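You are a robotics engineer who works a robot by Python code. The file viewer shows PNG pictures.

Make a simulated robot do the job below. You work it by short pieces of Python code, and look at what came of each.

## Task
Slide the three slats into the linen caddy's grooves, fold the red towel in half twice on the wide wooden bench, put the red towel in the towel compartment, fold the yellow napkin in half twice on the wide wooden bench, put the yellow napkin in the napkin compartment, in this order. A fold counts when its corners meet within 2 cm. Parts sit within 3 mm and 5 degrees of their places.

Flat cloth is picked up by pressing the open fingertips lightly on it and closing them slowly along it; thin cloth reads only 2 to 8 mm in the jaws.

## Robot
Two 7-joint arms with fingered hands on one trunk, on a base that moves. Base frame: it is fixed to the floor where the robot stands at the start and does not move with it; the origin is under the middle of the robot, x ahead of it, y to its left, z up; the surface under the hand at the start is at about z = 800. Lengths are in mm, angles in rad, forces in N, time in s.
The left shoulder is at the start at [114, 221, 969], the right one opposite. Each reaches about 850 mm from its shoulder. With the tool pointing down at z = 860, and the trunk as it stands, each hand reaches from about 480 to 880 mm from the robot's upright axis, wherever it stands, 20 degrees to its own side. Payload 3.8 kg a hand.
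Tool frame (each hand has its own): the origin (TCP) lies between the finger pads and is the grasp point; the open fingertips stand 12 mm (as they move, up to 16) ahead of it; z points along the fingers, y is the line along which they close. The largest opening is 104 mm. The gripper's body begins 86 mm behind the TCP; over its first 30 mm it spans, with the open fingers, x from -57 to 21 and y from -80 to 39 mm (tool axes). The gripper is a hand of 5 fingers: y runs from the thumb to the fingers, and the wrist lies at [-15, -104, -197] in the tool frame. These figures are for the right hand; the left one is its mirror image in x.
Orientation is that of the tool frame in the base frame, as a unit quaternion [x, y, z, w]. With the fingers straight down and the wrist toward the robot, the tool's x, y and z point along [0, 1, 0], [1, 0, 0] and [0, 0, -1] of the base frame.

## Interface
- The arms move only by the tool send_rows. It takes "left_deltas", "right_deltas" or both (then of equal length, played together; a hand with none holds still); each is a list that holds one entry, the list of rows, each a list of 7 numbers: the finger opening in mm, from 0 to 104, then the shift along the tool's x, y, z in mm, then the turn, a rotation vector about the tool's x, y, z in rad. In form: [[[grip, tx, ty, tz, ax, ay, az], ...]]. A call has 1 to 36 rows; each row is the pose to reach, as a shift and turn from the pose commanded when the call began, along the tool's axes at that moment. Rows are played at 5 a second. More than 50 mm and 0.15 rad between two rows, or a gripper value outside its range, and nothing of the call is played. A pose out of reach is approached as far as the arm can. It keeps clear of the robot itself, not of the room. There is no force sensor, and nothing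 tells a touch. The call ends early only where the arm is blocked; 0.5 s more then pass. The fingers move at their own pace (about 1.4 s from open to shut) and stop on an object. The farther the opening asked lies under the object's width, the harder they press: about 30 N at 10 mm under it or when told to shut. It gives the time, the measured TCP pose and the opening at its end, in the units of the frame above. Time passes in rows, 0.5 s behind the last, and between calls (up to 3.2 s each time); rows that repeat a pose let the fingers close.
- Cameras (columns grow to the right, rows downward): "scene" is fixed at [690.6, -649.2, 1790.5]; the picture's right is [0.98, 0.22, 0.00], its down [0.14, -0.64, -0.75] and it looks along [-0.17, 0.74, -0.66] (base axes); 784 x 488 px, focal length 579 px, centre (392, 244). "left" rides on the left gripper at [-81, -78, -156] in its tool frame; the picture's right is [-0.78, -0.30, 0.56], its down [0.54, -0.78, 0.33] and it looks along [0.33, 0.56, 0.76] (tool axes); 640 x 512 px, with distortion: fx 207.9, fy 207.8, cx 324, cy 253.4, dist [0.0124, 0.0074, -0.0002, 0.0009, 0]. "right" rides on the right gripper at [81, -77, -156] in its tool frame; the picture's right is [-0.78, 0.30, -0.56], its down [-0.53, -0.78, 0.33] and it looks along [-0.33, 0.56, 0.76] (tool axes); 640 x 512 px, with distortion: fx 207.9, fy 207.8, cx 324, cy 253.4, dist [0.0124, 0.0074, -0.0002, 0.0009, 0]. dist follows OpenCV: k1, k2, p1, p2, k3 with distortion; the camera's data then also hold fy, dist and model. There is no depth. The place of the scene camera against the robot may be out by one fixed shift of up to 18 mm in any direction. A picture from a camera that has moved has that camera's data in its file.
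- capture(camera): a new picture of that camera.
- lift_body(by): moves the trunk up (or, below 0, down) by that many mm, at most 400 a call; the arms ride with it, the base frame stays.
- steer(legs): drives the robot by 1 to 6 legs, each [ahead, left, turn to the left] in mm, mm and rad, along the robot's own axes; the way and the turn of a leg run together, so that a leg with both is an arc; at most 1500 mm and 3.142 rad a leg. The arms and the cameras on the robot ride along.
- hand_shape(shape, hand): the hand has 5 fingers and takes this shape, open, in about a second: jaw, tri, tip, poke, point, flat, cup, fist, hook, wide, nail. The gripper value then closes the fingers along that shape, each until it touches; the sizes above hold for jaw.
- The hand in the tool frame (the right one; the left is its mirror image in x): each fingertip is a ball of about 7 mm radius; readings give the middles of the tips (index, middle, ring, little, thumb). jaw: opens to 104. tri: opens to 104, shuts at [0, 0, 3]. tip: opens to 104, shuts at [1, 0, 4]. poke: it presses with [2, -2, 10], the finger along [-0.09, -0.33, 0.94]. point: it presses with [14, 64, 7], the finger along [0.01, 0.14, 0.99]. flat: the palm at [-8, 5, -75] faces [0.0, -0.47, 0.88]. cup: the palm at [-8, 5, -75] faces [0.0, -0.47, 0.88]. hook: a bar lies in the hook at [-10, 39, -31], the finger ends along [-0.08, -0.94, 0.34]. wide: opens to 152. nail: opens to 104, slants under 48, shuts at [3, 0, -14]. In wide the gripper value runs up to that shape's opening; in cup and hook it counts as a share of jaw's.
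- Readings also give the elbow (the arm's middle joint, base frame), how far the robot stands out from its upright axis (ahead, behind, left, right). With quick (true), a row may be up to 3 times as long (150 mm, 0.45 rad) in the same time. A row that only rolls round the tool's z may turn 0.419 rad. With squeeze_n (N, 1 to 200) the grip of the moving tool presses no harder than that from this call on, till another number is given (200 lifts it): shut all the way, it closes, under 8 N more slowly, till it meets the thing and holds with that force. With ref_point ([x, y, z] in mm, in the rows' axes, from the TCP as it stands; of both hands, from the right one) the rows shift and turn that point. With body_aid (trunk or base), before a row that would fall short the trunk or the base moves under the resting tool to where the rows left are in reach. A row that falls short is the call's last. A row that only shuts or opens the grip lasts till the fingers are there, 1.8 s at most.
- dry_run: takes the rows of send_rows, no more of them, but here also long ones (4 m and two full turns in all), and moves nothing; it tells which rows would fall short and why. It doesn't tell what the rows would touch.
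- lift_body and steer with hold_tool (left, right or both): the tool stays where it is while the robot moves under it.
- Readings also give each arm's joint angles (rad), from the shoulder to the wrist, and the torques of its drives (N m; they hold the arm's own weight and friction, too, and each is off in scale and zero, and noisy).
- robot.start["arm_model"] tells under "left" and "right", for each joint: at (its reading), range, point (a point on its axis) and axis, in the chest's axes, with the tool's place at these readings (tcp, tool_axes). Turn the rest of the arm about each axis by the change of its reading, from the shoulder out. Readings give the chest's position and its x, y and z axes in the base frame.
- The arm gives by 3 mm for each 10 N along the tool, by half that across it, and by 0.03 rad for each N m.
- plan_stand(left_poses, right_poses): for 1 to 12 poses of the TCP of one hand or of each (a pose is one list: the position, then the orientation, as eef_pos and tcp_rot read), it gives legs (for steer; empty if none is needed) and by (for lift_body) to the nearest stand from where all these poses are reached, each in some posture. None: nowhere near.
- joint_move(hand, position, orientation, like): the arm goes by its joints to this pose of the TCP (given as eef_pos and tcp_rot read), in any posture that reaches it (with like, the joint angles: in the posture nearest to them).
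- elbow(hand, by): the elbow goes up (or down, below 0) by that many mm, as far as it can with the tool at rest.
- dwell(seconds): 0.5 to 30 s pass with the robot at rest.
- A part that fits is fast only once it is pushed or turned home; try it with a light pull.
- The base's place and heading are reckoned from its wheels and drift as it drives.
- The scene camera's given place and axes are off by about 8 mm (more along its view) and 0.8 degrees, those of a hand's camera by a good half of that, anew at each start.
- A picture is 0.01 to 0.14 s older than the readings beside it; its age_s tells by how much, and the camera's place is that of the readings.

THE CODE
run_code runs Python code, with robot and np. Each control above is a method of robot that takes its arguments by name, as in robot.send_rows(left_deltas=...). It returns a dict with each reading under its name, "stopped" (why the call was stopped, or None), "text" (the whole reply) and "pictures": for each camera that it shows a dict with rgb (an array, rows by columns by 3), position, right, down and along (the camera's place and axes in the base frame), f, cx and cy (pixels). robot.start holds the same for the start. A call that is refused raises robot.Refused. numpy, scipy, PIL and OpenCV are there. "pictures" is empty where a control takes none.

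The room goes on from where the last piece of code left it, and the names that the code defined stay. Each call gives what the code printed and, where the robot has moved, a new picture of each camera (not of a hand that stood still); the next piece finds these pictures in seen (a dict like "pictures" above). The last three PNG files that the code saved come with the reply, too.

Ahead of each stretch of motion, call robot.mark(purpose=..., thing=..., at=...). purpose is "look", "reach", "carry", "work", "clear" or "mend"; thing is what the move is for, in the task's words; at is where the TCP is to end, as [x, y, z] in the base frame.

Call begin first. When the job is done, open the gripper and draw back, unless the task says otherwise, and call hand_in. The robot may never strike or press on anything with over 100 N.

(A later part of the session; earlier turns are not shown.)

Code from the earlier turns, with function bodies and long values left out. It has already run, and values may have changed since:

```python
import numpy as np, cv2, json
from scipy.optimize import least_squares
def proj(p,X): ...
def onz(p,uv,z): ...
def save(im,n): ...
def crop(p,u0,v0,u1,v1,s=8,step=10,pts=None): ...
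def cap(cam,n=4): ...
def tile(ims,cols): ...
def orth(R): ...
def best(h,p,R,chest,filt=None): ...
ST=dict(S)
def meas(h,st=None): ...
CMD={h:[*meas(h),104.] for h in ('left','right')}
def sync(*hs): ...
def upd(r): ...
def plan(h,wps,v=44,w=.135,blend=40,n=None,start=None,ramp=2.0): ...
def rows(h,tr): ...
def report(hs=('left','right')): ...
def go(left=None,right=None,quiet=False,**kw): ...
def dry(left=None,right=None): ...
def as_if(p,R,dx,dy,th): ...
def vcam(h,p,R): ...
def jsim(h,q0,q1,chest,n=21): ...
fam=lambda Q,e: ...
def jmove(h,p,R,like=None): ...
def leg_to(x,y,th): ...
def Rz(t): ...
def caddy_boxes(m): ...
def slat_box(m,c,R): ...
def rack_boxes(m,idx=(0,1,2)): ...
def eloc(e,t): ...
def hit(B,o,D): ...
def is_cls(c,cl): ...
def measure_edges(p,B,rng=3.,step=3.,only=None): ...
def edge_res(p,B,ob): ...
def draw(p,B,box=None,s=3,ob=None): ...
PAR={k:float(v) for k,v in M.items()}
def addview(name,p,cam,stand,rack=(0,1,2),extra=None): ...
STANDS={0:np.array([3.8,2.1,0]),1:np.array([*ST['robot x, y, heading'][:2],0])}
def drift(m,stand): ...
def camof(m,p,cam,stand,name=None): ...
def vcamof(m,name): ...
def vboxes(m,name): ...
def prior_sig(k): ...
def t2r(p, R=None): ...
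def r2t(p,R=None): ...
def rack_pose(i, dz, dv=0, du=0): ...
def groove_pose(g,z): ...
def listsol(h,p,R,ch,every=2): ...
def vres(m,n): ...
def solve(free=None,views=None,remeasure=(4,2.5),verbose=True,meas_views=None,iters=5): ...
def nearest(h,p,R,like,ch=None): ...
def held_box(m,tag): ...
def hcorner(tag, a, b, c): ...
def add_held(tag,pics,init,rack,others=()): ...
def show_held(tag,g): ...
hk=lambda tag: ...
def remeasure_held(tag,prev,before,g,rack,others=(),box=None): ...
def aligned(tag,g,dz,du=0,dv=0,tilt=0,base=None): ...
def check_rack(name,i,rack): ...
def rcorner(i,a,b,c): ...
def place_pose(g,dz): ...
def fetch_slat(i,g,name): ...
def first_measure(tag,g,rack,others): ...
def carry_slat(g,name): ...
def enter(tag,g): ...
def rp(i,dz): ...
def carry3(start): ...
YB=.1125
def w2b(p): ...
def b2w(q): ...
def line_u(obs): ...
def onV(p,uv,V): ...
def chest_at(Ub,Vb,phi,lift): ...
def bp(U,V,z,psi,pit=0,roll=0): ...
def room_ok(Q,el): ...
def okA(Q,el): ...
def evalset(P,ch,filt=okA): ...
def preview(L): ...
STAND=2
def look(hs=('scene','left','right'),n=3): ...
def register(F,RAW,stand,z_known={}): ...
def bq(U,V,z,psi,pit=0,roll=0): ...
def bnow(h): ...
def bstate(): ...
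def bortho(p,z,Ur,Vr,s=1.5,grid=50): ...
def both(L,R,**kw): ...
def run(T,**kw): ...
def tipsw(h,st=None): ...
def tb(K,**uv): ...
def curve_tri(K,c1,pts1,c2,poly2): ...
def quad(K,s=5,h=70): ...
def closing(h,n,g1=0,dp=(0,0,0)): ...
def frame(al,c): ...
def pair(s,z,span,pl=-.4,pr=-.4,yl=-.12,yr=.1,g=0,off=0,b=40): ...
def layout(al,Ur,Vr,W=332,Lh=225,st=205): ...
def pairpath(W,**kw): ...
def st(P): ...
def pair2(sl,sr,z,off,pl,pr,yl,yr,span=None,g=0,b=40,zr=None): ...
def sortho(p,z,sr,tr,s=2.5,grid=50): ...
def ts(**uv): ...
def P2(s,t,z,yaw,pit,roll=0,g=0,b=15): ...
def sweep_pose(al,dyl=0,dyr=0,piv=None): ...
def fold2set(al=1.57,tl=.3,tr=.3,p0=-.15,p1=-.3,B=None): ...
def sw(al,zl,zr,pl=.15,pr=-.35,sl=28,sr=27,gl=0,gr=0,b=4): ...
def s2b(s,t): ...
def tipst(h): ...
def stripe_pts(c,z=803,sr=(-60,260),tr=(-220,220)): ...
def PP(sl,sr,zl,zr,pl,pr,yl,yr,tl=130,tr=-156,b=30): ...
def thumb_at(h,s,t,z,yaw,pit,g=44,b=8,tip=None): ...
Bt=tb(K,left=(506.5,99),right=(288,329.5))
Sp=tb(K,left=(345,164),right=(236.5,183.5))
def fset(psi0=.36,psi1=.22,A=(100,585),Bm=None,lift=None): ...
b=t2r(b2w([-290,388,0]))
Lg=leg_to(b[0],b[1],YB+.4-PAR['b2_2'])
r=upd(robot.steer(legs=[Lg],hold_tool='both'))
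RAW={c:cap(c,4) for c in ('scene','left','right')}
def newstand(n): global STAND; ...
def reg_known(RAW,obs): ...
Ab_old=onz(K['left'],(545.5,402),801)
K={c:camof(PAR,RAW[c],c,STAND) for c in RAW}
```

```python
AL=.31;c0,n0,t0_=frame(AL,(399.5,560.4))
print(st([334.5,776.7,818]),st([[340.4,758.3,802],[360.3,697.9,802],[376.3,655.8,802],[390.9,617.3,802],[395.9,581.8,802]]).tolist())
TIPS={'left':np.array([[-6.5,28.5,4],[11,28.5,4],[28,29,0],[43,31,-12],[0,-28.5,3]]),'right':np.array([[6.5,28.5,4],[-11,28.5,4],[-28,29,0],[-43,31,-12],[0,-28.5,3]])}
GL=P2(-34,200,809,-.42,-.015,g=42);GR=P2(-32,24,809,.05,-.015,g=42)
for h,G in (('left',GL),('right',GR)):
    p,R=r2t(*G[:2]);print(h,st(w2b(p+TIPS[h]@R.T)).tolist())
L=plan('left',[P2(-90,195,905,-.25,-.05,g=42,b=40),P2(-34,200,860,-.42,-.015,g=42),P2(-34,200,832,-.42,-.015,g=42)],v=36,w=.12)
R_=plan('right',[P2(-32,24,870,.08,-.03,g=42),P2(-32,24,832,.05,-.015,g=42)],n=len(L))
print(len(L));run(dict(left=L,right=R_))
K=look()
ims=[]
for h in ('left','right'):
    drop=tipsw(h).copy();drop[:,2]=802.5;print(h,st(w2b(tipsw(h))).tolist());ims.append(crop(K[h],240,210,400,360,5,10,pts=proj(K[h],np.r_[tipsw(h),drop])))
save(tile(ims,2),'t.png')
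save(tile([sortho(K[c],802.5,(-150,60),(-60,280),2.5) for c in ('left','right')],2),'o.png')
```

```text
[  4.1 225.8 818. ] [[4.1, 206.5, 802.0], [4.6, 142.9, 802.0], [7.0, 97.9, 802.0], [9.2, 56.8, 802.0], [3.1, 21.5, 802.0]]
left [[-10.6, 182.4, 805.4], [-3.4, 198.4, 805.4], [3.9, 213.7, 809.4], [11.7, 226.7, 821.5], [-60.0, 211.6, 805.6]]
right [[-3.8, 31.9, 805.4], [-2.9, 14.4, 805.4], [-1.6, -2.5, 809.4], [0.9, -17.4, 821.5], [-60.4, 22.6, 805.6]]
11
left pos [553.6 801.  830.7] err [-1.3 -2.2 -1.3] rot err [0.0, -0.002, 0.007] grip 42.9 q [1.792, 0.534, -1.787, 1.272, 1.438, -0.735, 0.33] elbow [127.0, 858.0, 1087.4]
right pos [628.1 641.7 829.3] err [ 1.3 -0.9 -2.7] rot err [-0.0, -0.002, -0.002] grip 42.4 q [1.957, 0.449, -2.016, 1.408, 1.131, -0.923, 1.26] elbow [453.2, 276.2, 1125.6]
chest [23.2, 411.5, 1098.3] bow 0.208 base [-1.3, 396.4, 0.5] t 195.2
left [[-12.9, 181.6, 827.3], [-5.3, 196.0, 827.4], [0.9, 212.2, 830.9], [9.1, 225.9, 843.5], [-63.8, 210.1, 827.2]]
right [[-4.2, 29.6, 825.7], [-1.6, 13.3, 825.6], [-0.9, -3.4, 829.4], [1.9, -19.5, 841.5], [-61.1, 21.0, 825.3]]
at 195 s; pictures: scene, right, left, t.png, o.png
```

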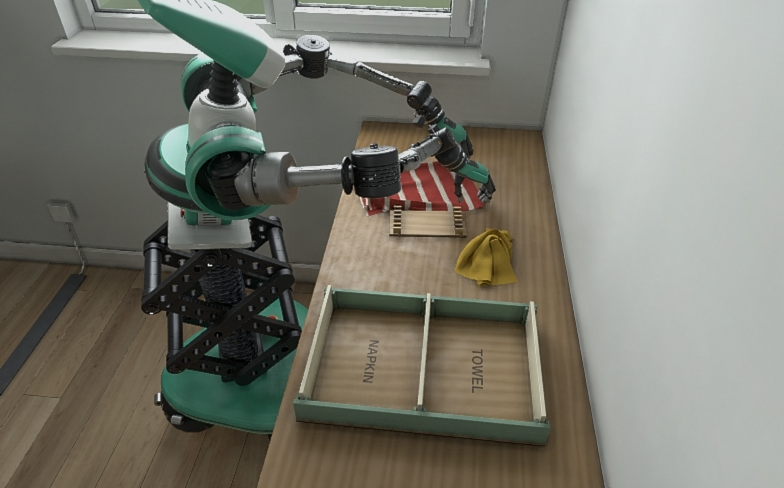

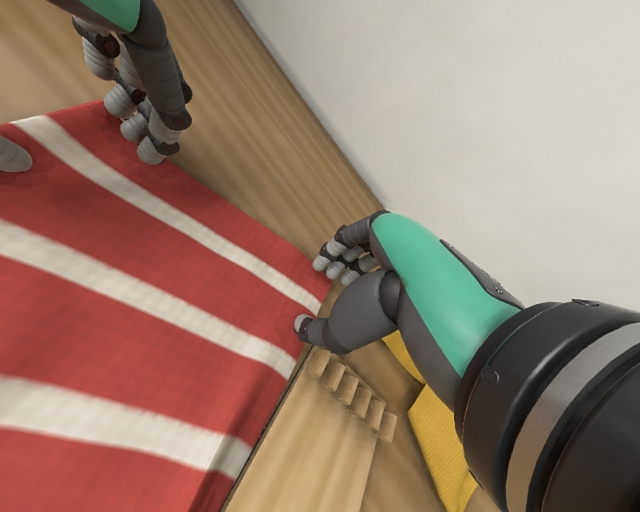

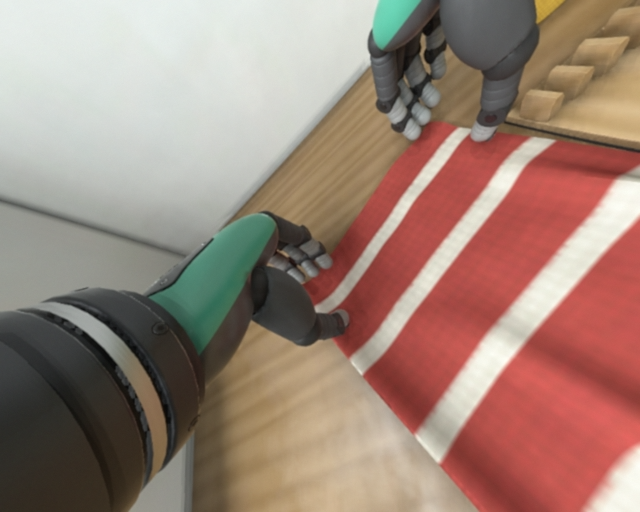

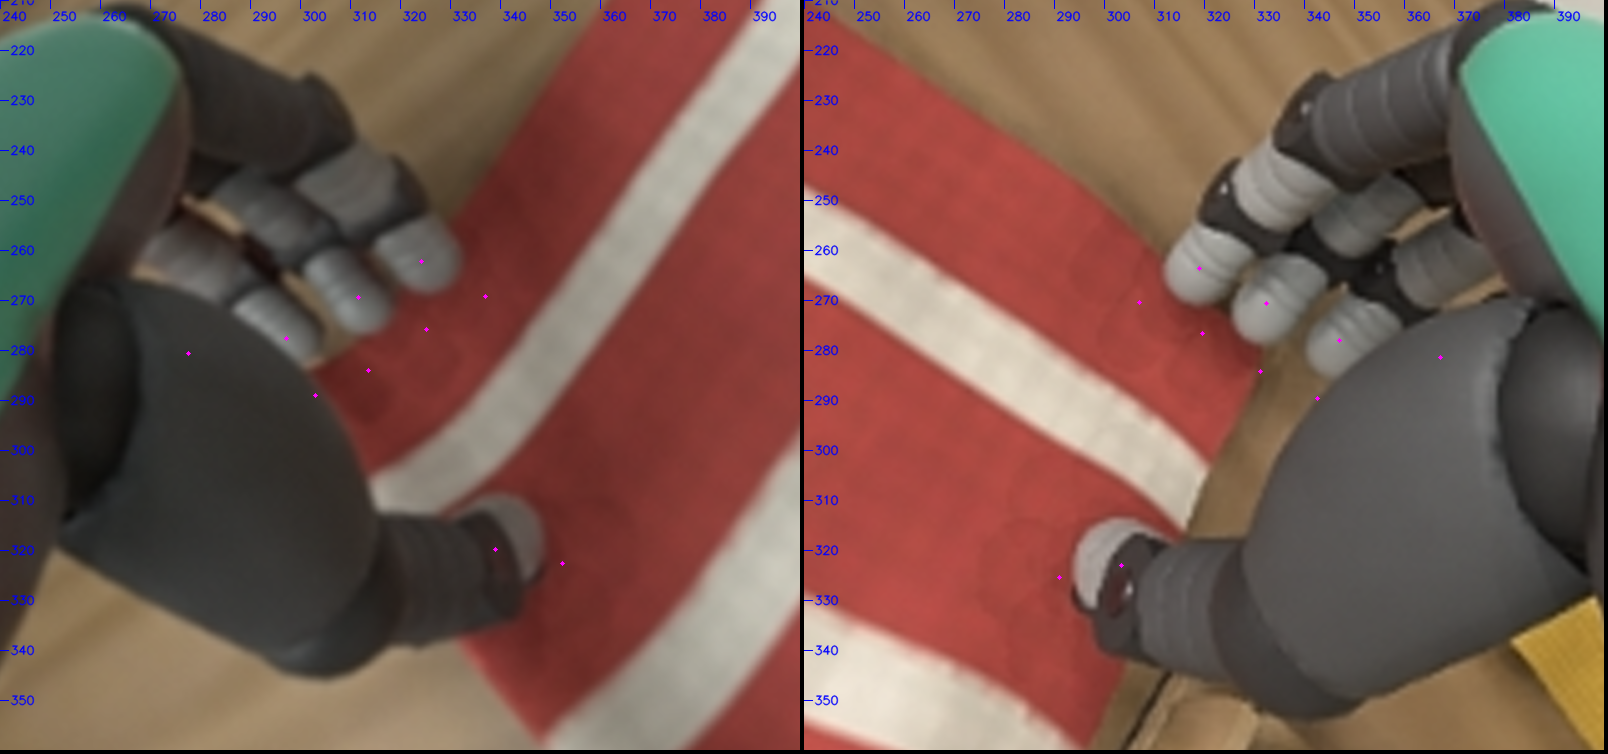

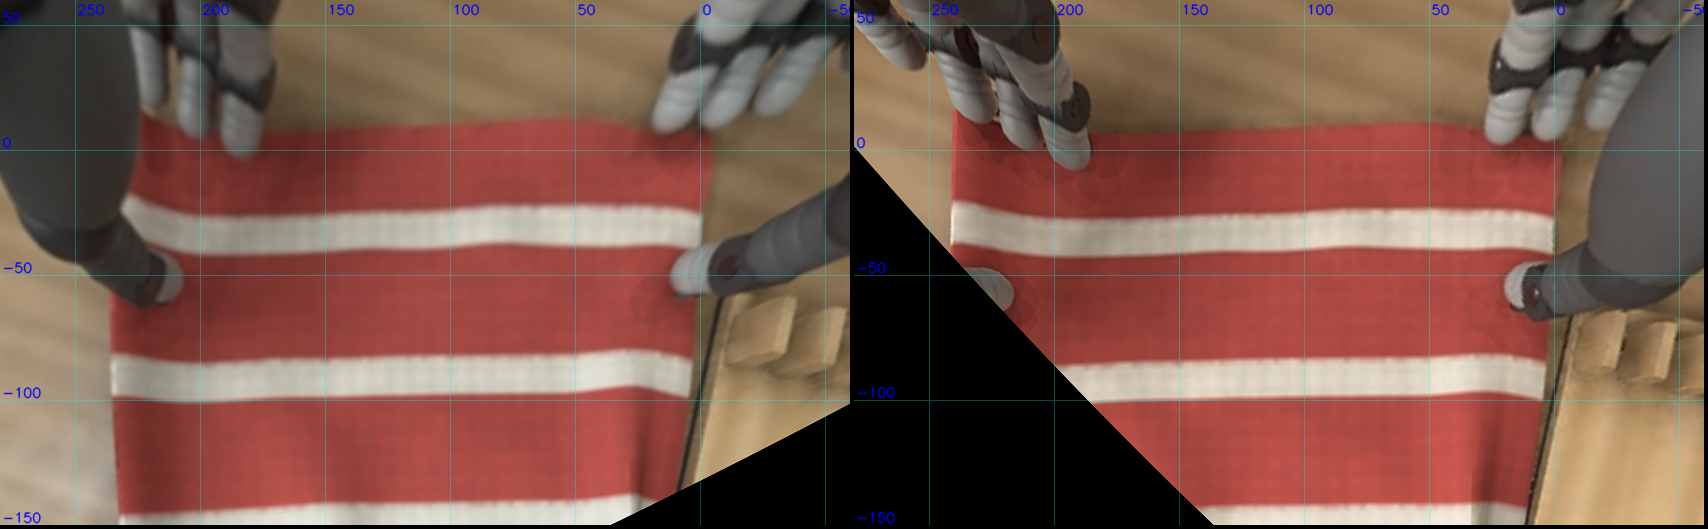

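```python
GL=P2(-30,200,809,-.42,-.015,g=42);GR=P2(-31,25,809.5,.05,-.015,g=42)
L=plan('left',[GL],n=4,ramp=1.2);R_=plan('right',[GR],n=4,ramp=1.2)
go(left=L+L[-1:],right=R_+R_[-1:])
for h in ('left','right'):print(h,st(w2b(tipsw(h))).tolist())
go(left=closing('left',10,0),right=closing('right',10,0))
for h in ('left','right'):print(h,st(w2b(tipsw(h))).tolist())
K=look()
quad(K)
```

```text
left pos [557.3 802.8 813.2] err [-1.2 -2.   4.2] rot err [0.001, -0.006, 0.007] grip 43.3 q [1.752, 0.511, -1.784, 1.225, 1.429, -0.703, 0.311] elbow [129.8, 858.9, 1075.1]
right pos [628.6 642.4 813.7] err [ 1.2 -1.5  4.2] rot err [0.002, 0.001, -0.002] grip 42.7 q [1.915, 0.433, -2.016, 1.375, 1.108, -0.901, 1.264] elbow [455.3, 284.6, 1115.7]
chest [21.6, 409.8, 1098.6] bow 0.206 base [-1.4, 396.4, 0.5] t 196.5
left [[-8.8, 181.8, 809.9], [-0.9, 197.4, 809.9], [5.0, 212.4, 813.5], [13.2, 226.0, 826.2], [-59.7, 210.3, 809.6]]
right [[-3.5, 30.0, 810.0], [-0.9, 13.7, 809.9], [-0.2, -3.0, 813.7], [2.6, -19.1, 825.7], [-59.6, 21.4, 809.9]]
left pos [560.  801.2 812.9] err [ 1.5 -3.6  3.9] rot err [-0.003, -0.01, 0.004] grip 6.7 q [1.751, 0.508, -1.782, 1.223, 1.431, -0.7, 0.309] elbow [129.6, 855.1, 1078.3]
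right pos [628.9 644.3 812.4] err [1.5 0.4 2.9] rot err [0.006, -0.004, 0.003] grip 9.2 q [1.915, 0.433, -2.018, 1.381, 1.094, -0.895, 1.276] elbow [455.2, 281.9, 1114.8]
chest [23.8, 410.1, 1099.2] bow 0.207 base [-1.3, 396.4, 0.5] t 200.9
left [[-21.4, 189.2, 809.9], [-19.4, 203.4, 812.2], [-12.5, 218.8, 812.0], [-4.3, 232.1, 825.5], [-30.6, 196.4, 813.4]]
right [[-17.2, 26.8, 809.8], [-18.0, 14.8, 809.8], [-21.4, -1.9, 813.1], [-18.4, -18.5, 823.5], [-31.0, 25.1, 813.7]]
at 201 s; pictures: scene, right, left, t.png
```

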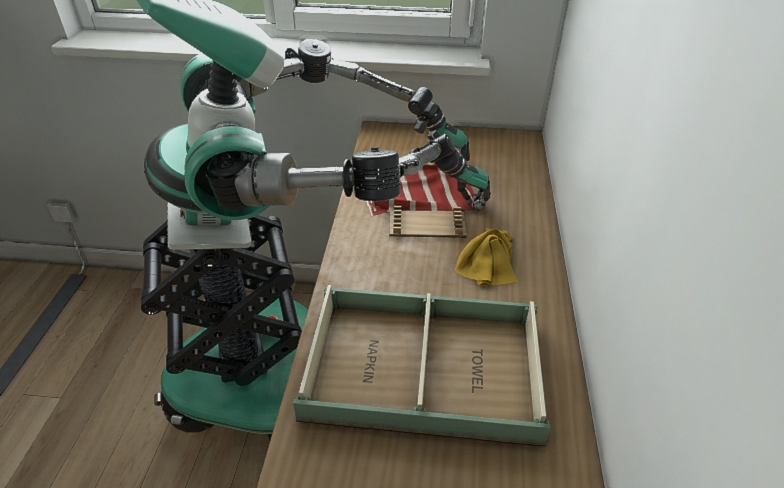

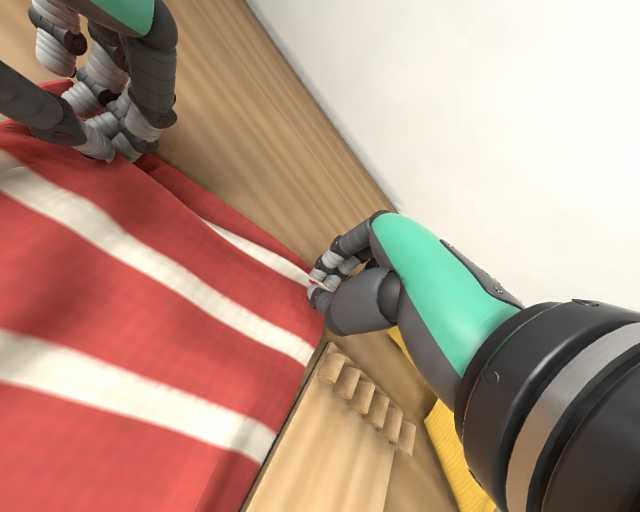

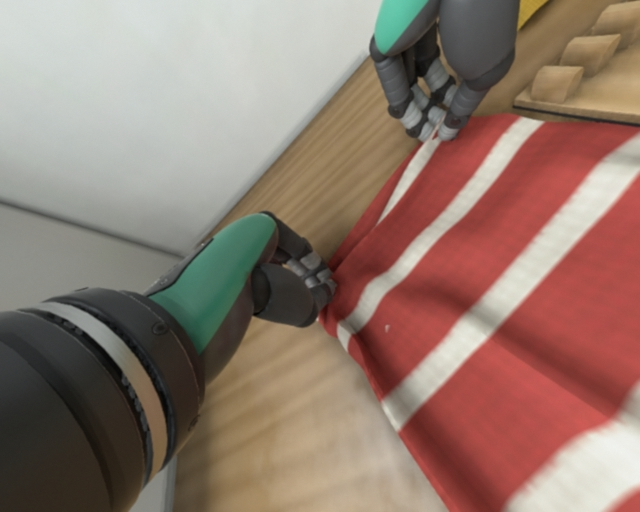

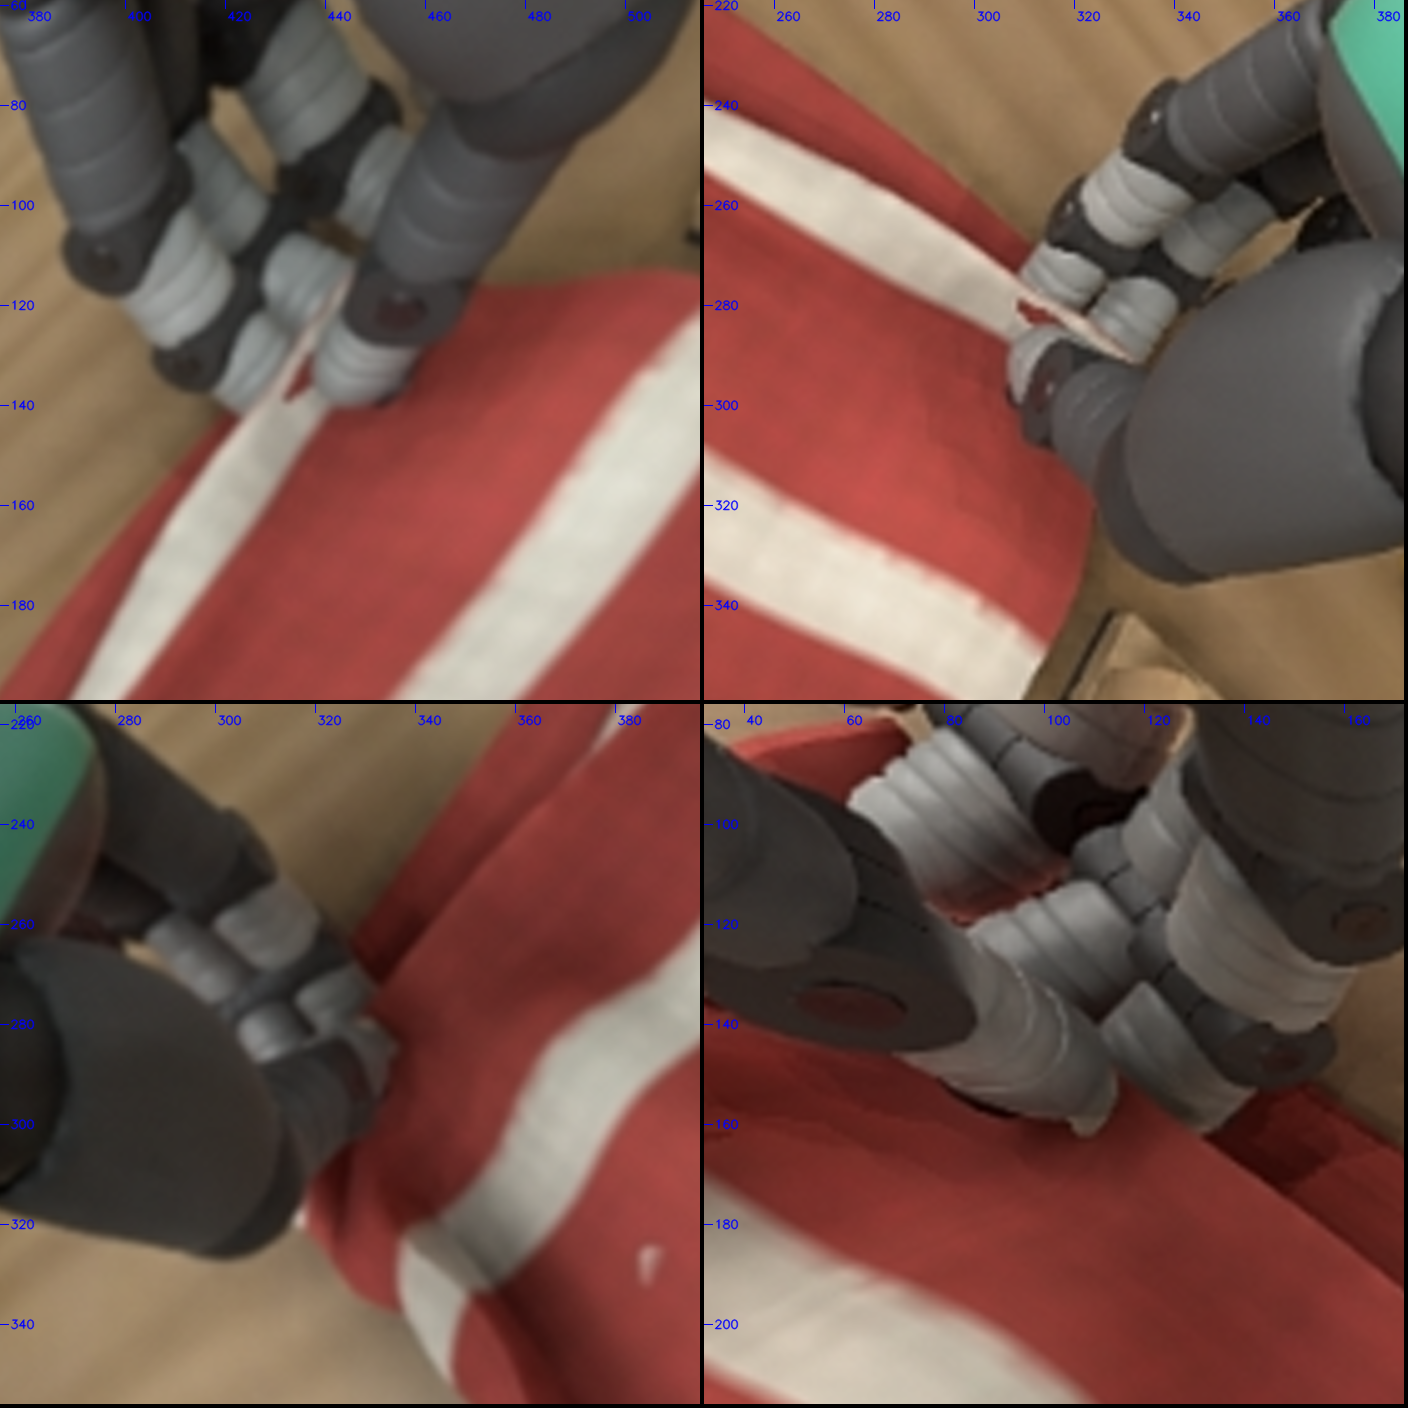

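```python
robot.mark(purpose='work',thing='red towel',at=[float(x) for x in bq(255,640,820,0)[0]])
T=pairpath([(P2(-32,202,830,-.42,-.02),P2(-33,27,830,.05,-.02)),(P2(-45,216,880,-.4,-.1),P2(-46,41,880,.05,-.1))],v=14)
run(T)
K=look()
save(crop(K['scene'],340,100,540,260,6,20),'s.png')
quad(K)
```

```text
left pos [537.3 813.1 879. ] err [-1.1 -0.4 -1. ] rot err [-0.001, 0.007, -0.0] grip 0.5 q [1.876, 0.661, -1.78, 1.436, 1.396, -0.73, 0.403] elbow [91.5, 880.4, 1106.7]
right pos [609.  651.4 879.3] err [ 1.8 -1.2 -0.7] rot err [-0.002, 0.002, -0.0] grip 2.5 q [2.049, 0.468, -1.998, 1.539, 1.07, -0.997, 1.36] elbow [453.3, 270.5, 1151.7]
chest [25.3, 409.3, 1097.8] bow 0.209 base [-1.3, 396.4, 0.5] t 203.2
at 203 s; pictures: scene, right, left, s.png, t.png
```

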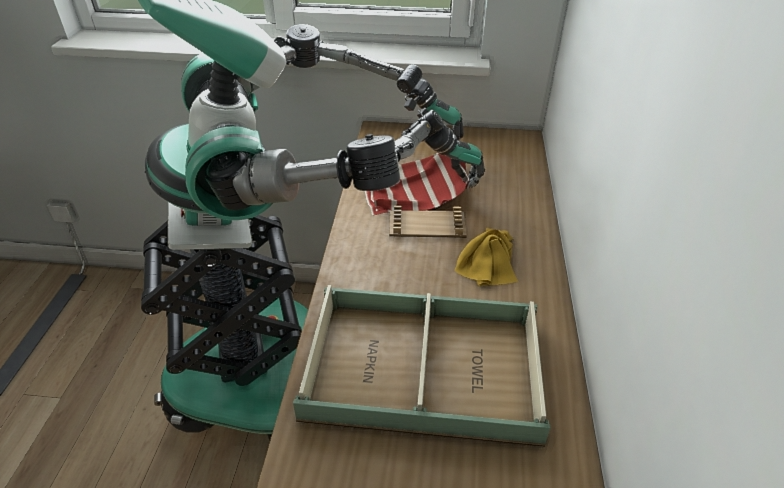

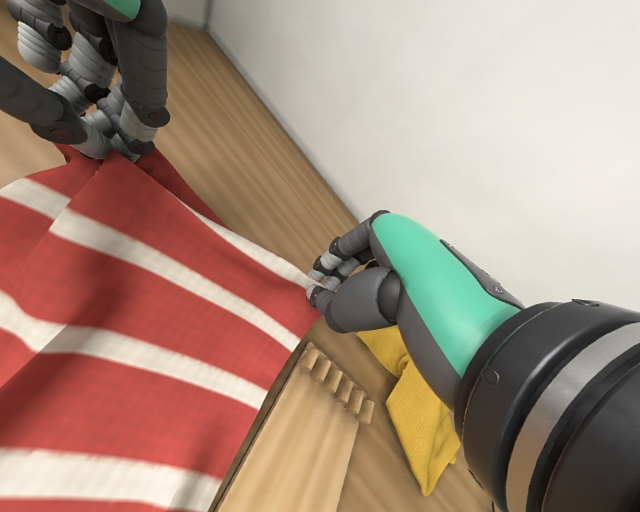

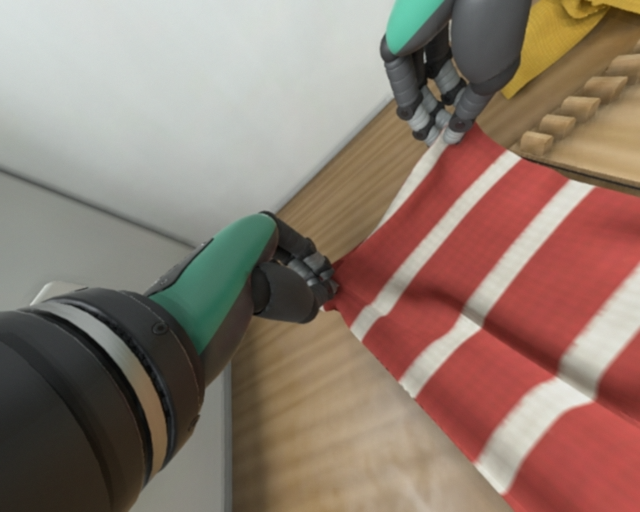

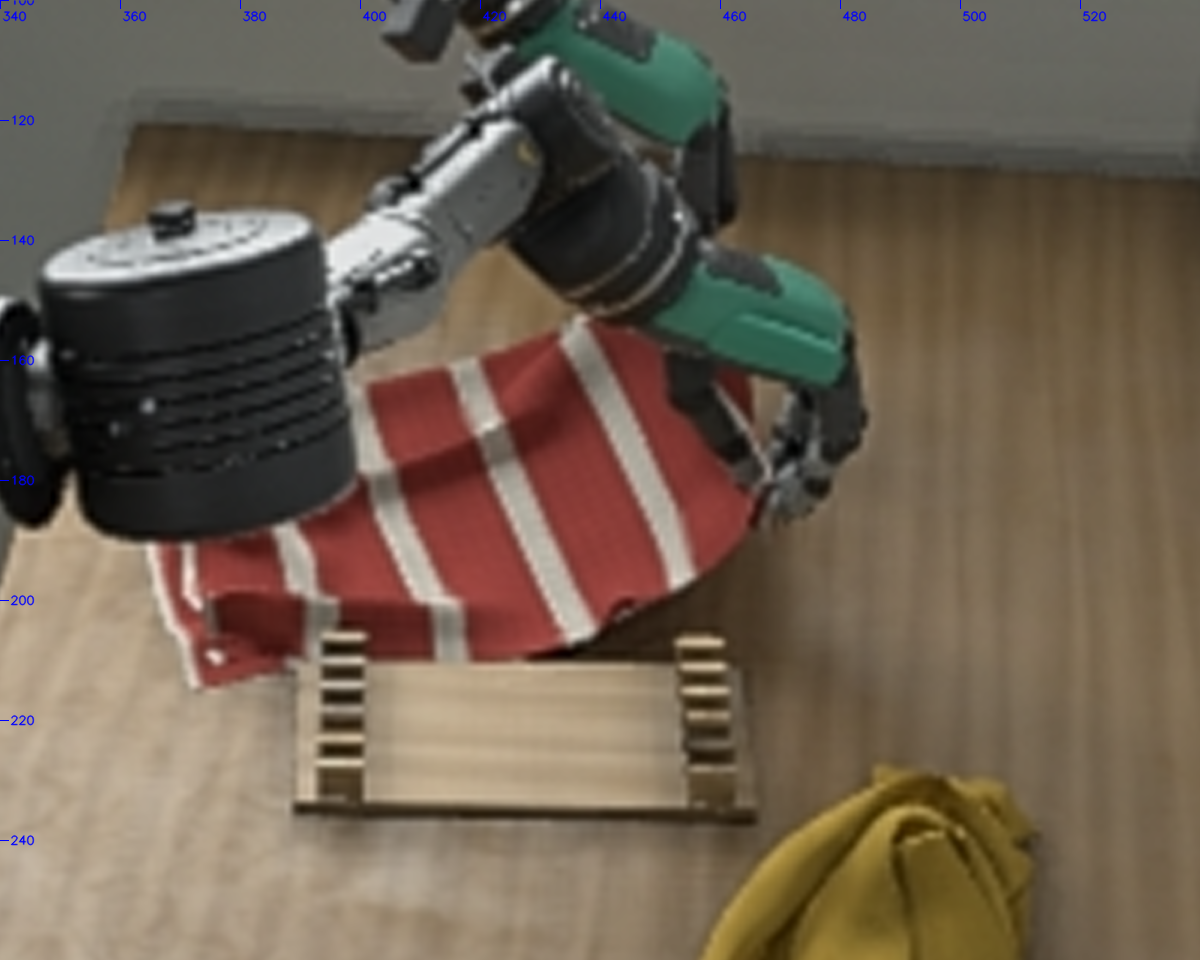

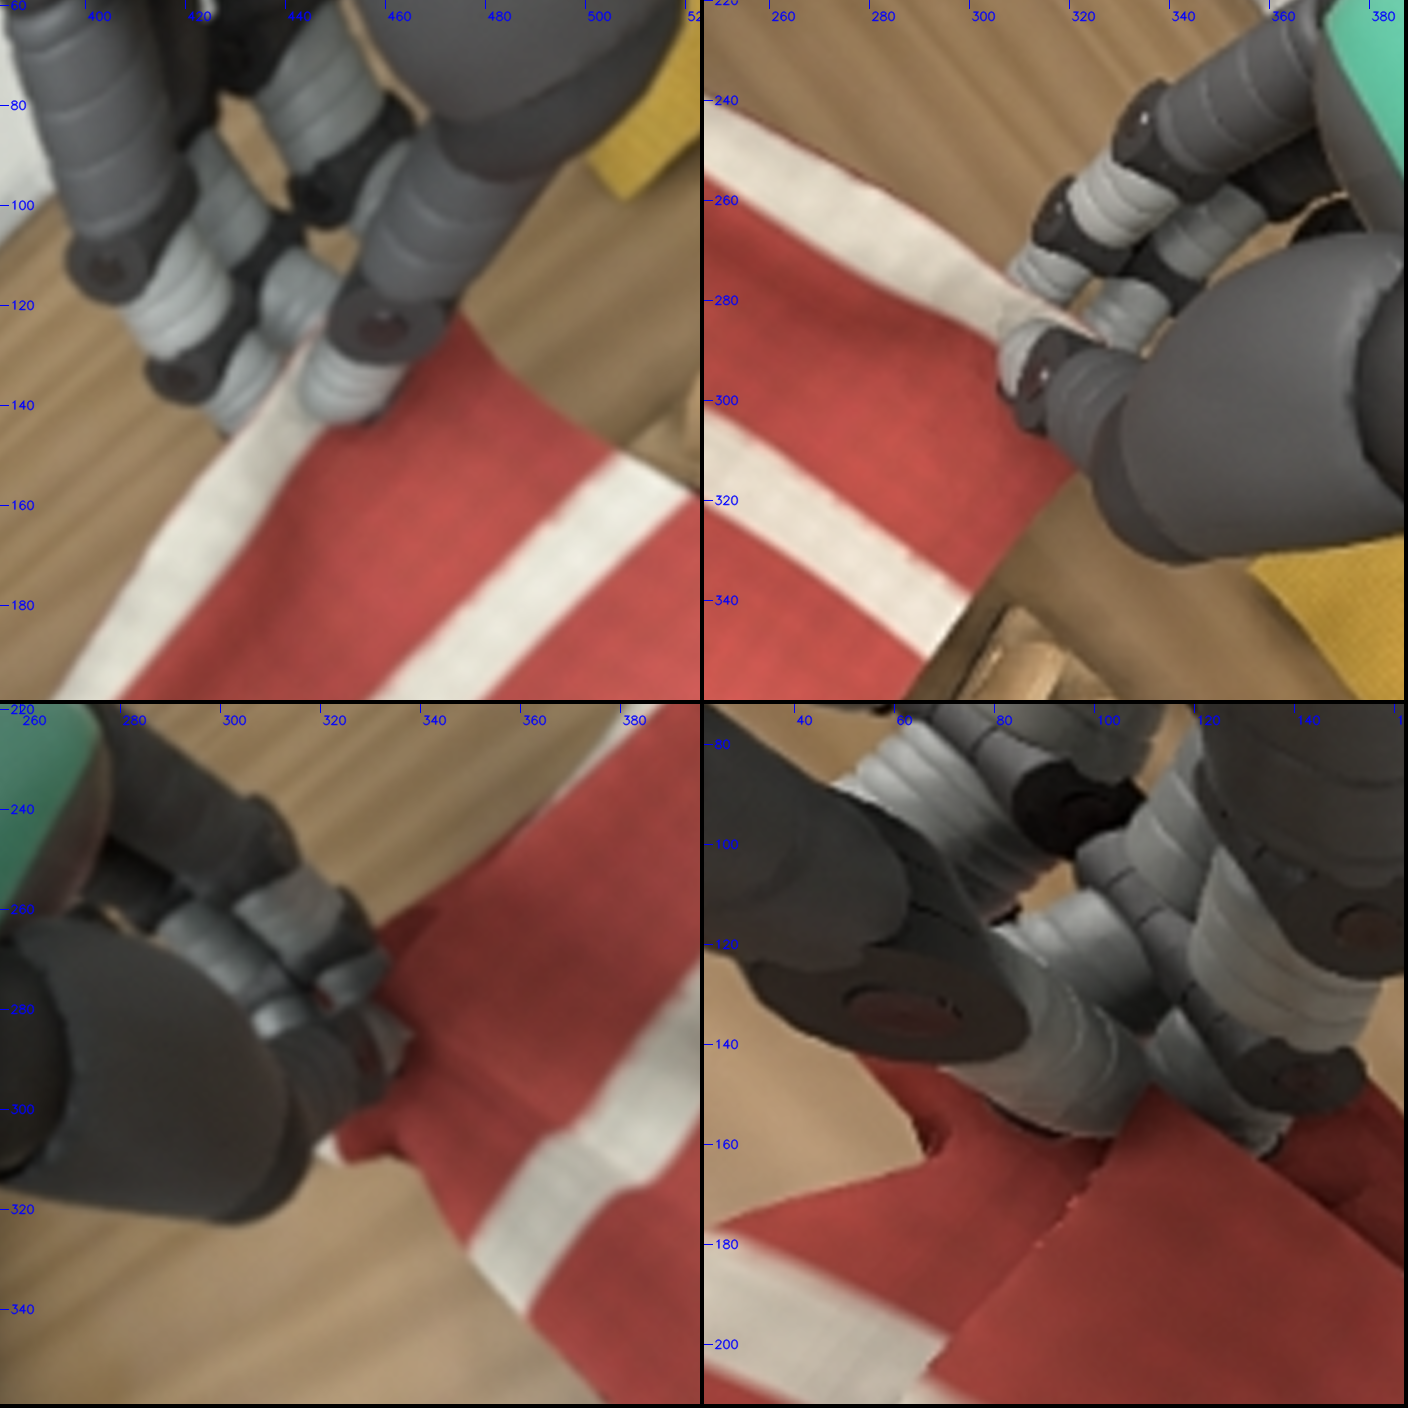

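```python
K=look(n=8)
save(crop(K['scene'],425,165,490,215,18,5),'s.png')
save(tile([crop(K['left'],400,90,600,220,5,20),crop(K['right'],220,280,360,440,5,20)],2),'t.png')
```

```text
at 203 s; pictures: s.png
```

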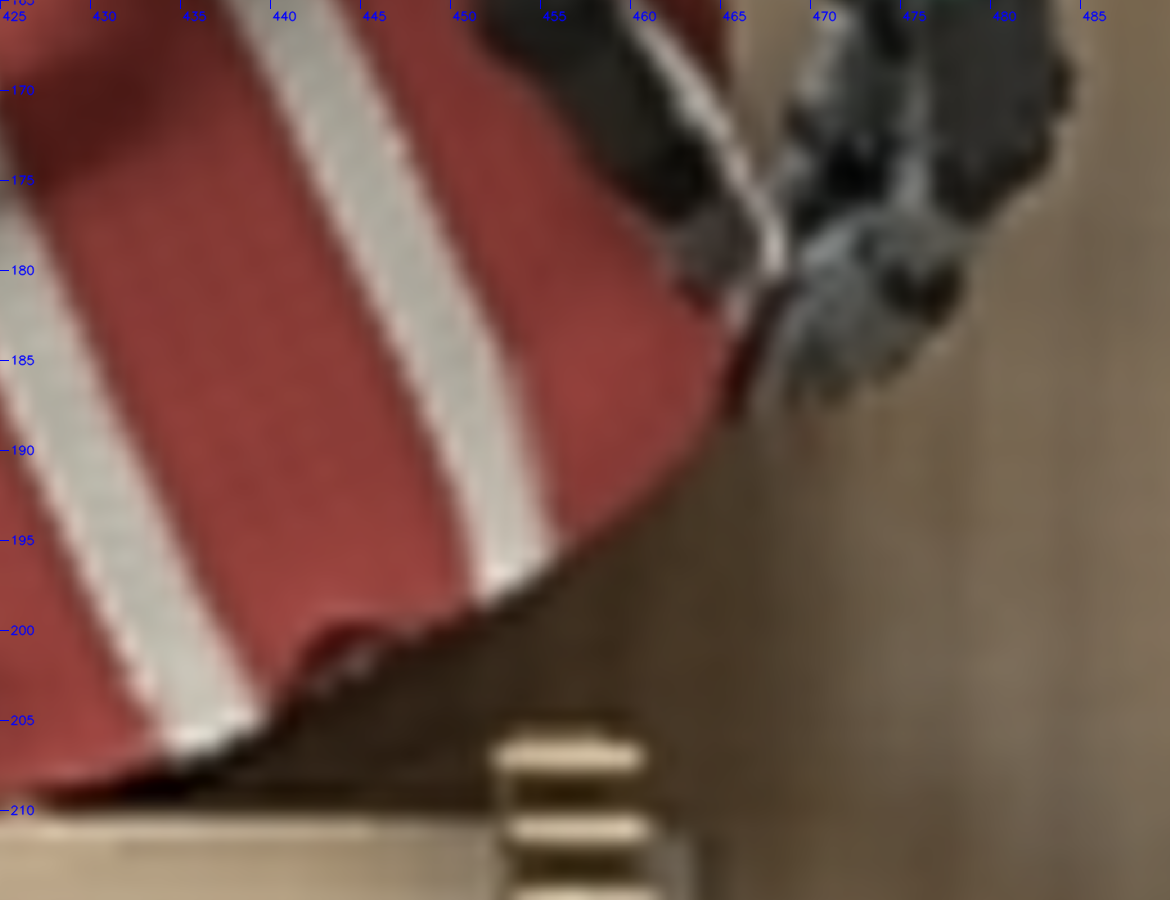

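```python
AL=.22;c0,n0,t0_=frame(AL,(200,612))
def Q2(s,z,pl=-.35,pr=-.35,yl=-.35,yr=.05,tl=199,tr=24,ds=0,b=40,g=0): return P2(s+ds,tl,z,yl,pl,g=g,b=b),P2(s,tr,z,yr,pr,g=g,b=b)
for h in ('left','right'):print(h,st(w2b(r2t(CMD[h][0]))))
T=pairpath([Q2(85,1000,-.25,-.25,ds=-6),Q2(0,1108)],v=24);print(len(T['left']));run(T)
K=look()
save(crop(K['scene'],340,40,540,260,5,20),'s.png')
```

```text
left [119.2 117.2 880. ]
right [133.9 -57.2 880. ]
14
left pos [ 399.5  853.8 1106.3] err [-0.   0.1 -1.7] rot err [-0.003, 0.002, 0.004] grip 0.5 q [2.187, 1.216, -1.553, 1.888, 1.644, -0.927, 0.225] elbow [-74.2, 909.4, 1142.7]
right pos [ 457.9  687.7 1107.1] err [ 3.4  0.1 -0.9] rot err [-0.004, 0.001, 0.001] grip 2.3 q [2.44, 0.298, -1.731, 1.78, 1.201, -1.51, 1.611] elbow [397.7, 298.5, 1262.4]
chest [25.2, 411.4, 1099.2] bow 0.208 base [-1.3, 396.4, 0.5] t 206.6
at 207 s; pictures: scene, right, left, s.png
```

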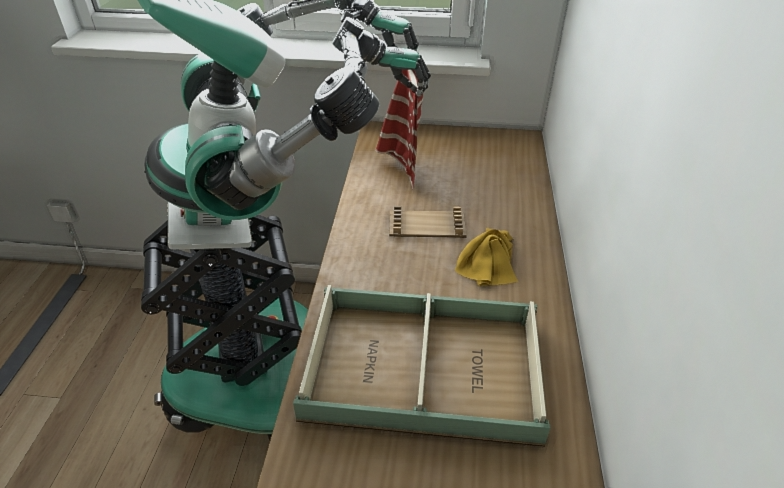

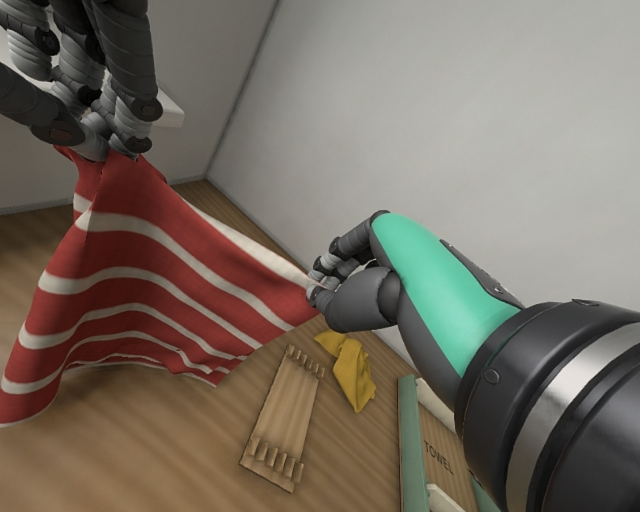

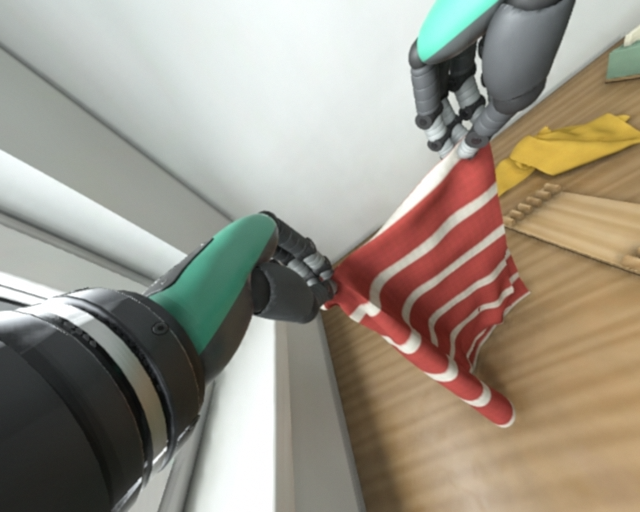

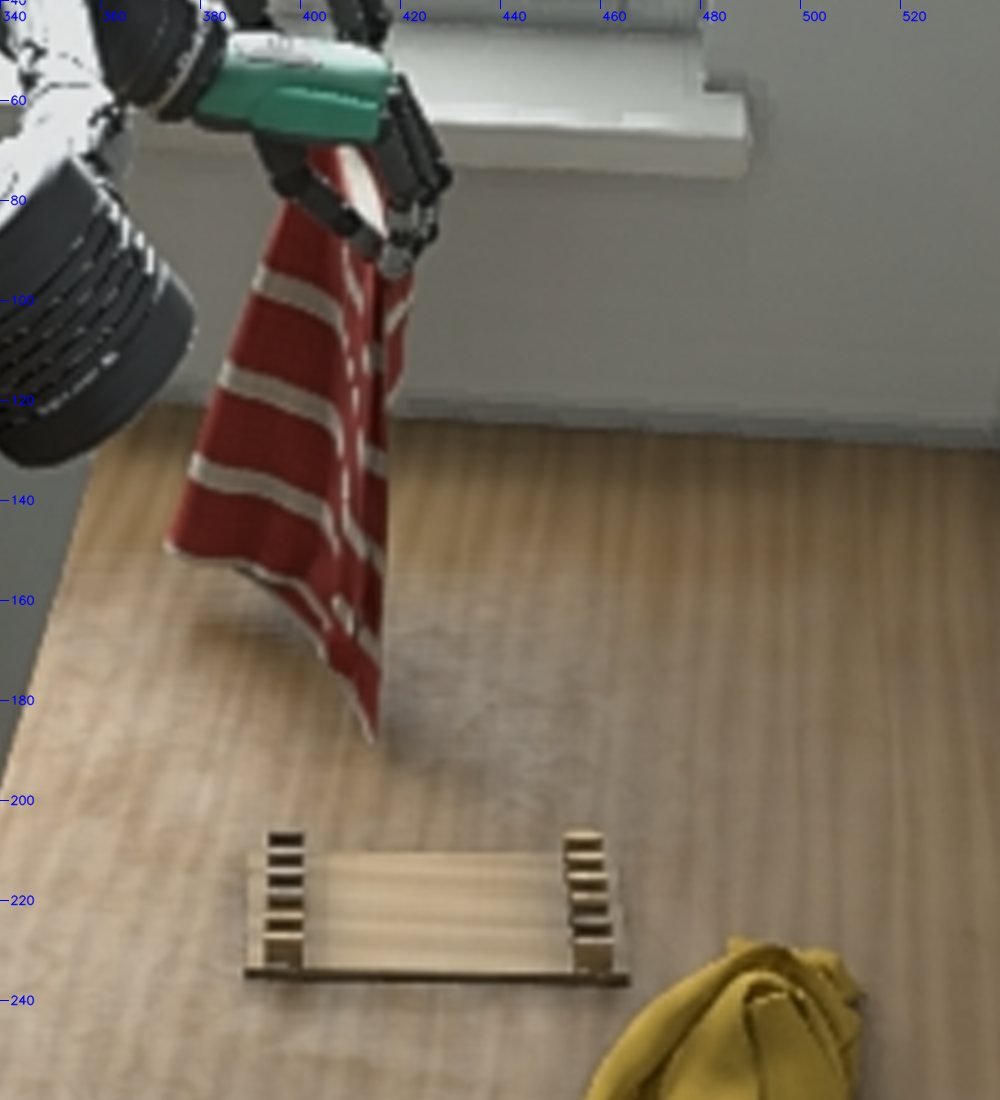

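```python
K=look(n=8)
save(crop(K['left'],420,230,560,440,6,20),'l.png')
save(crop(K['right'],0,290,280,440,6,20),'r.png')
save(crop(K['scene'],368,125,428,195,14,10),'s.png')
```

```text
at 208 s; pictures: l.png, r.png, s.png
```

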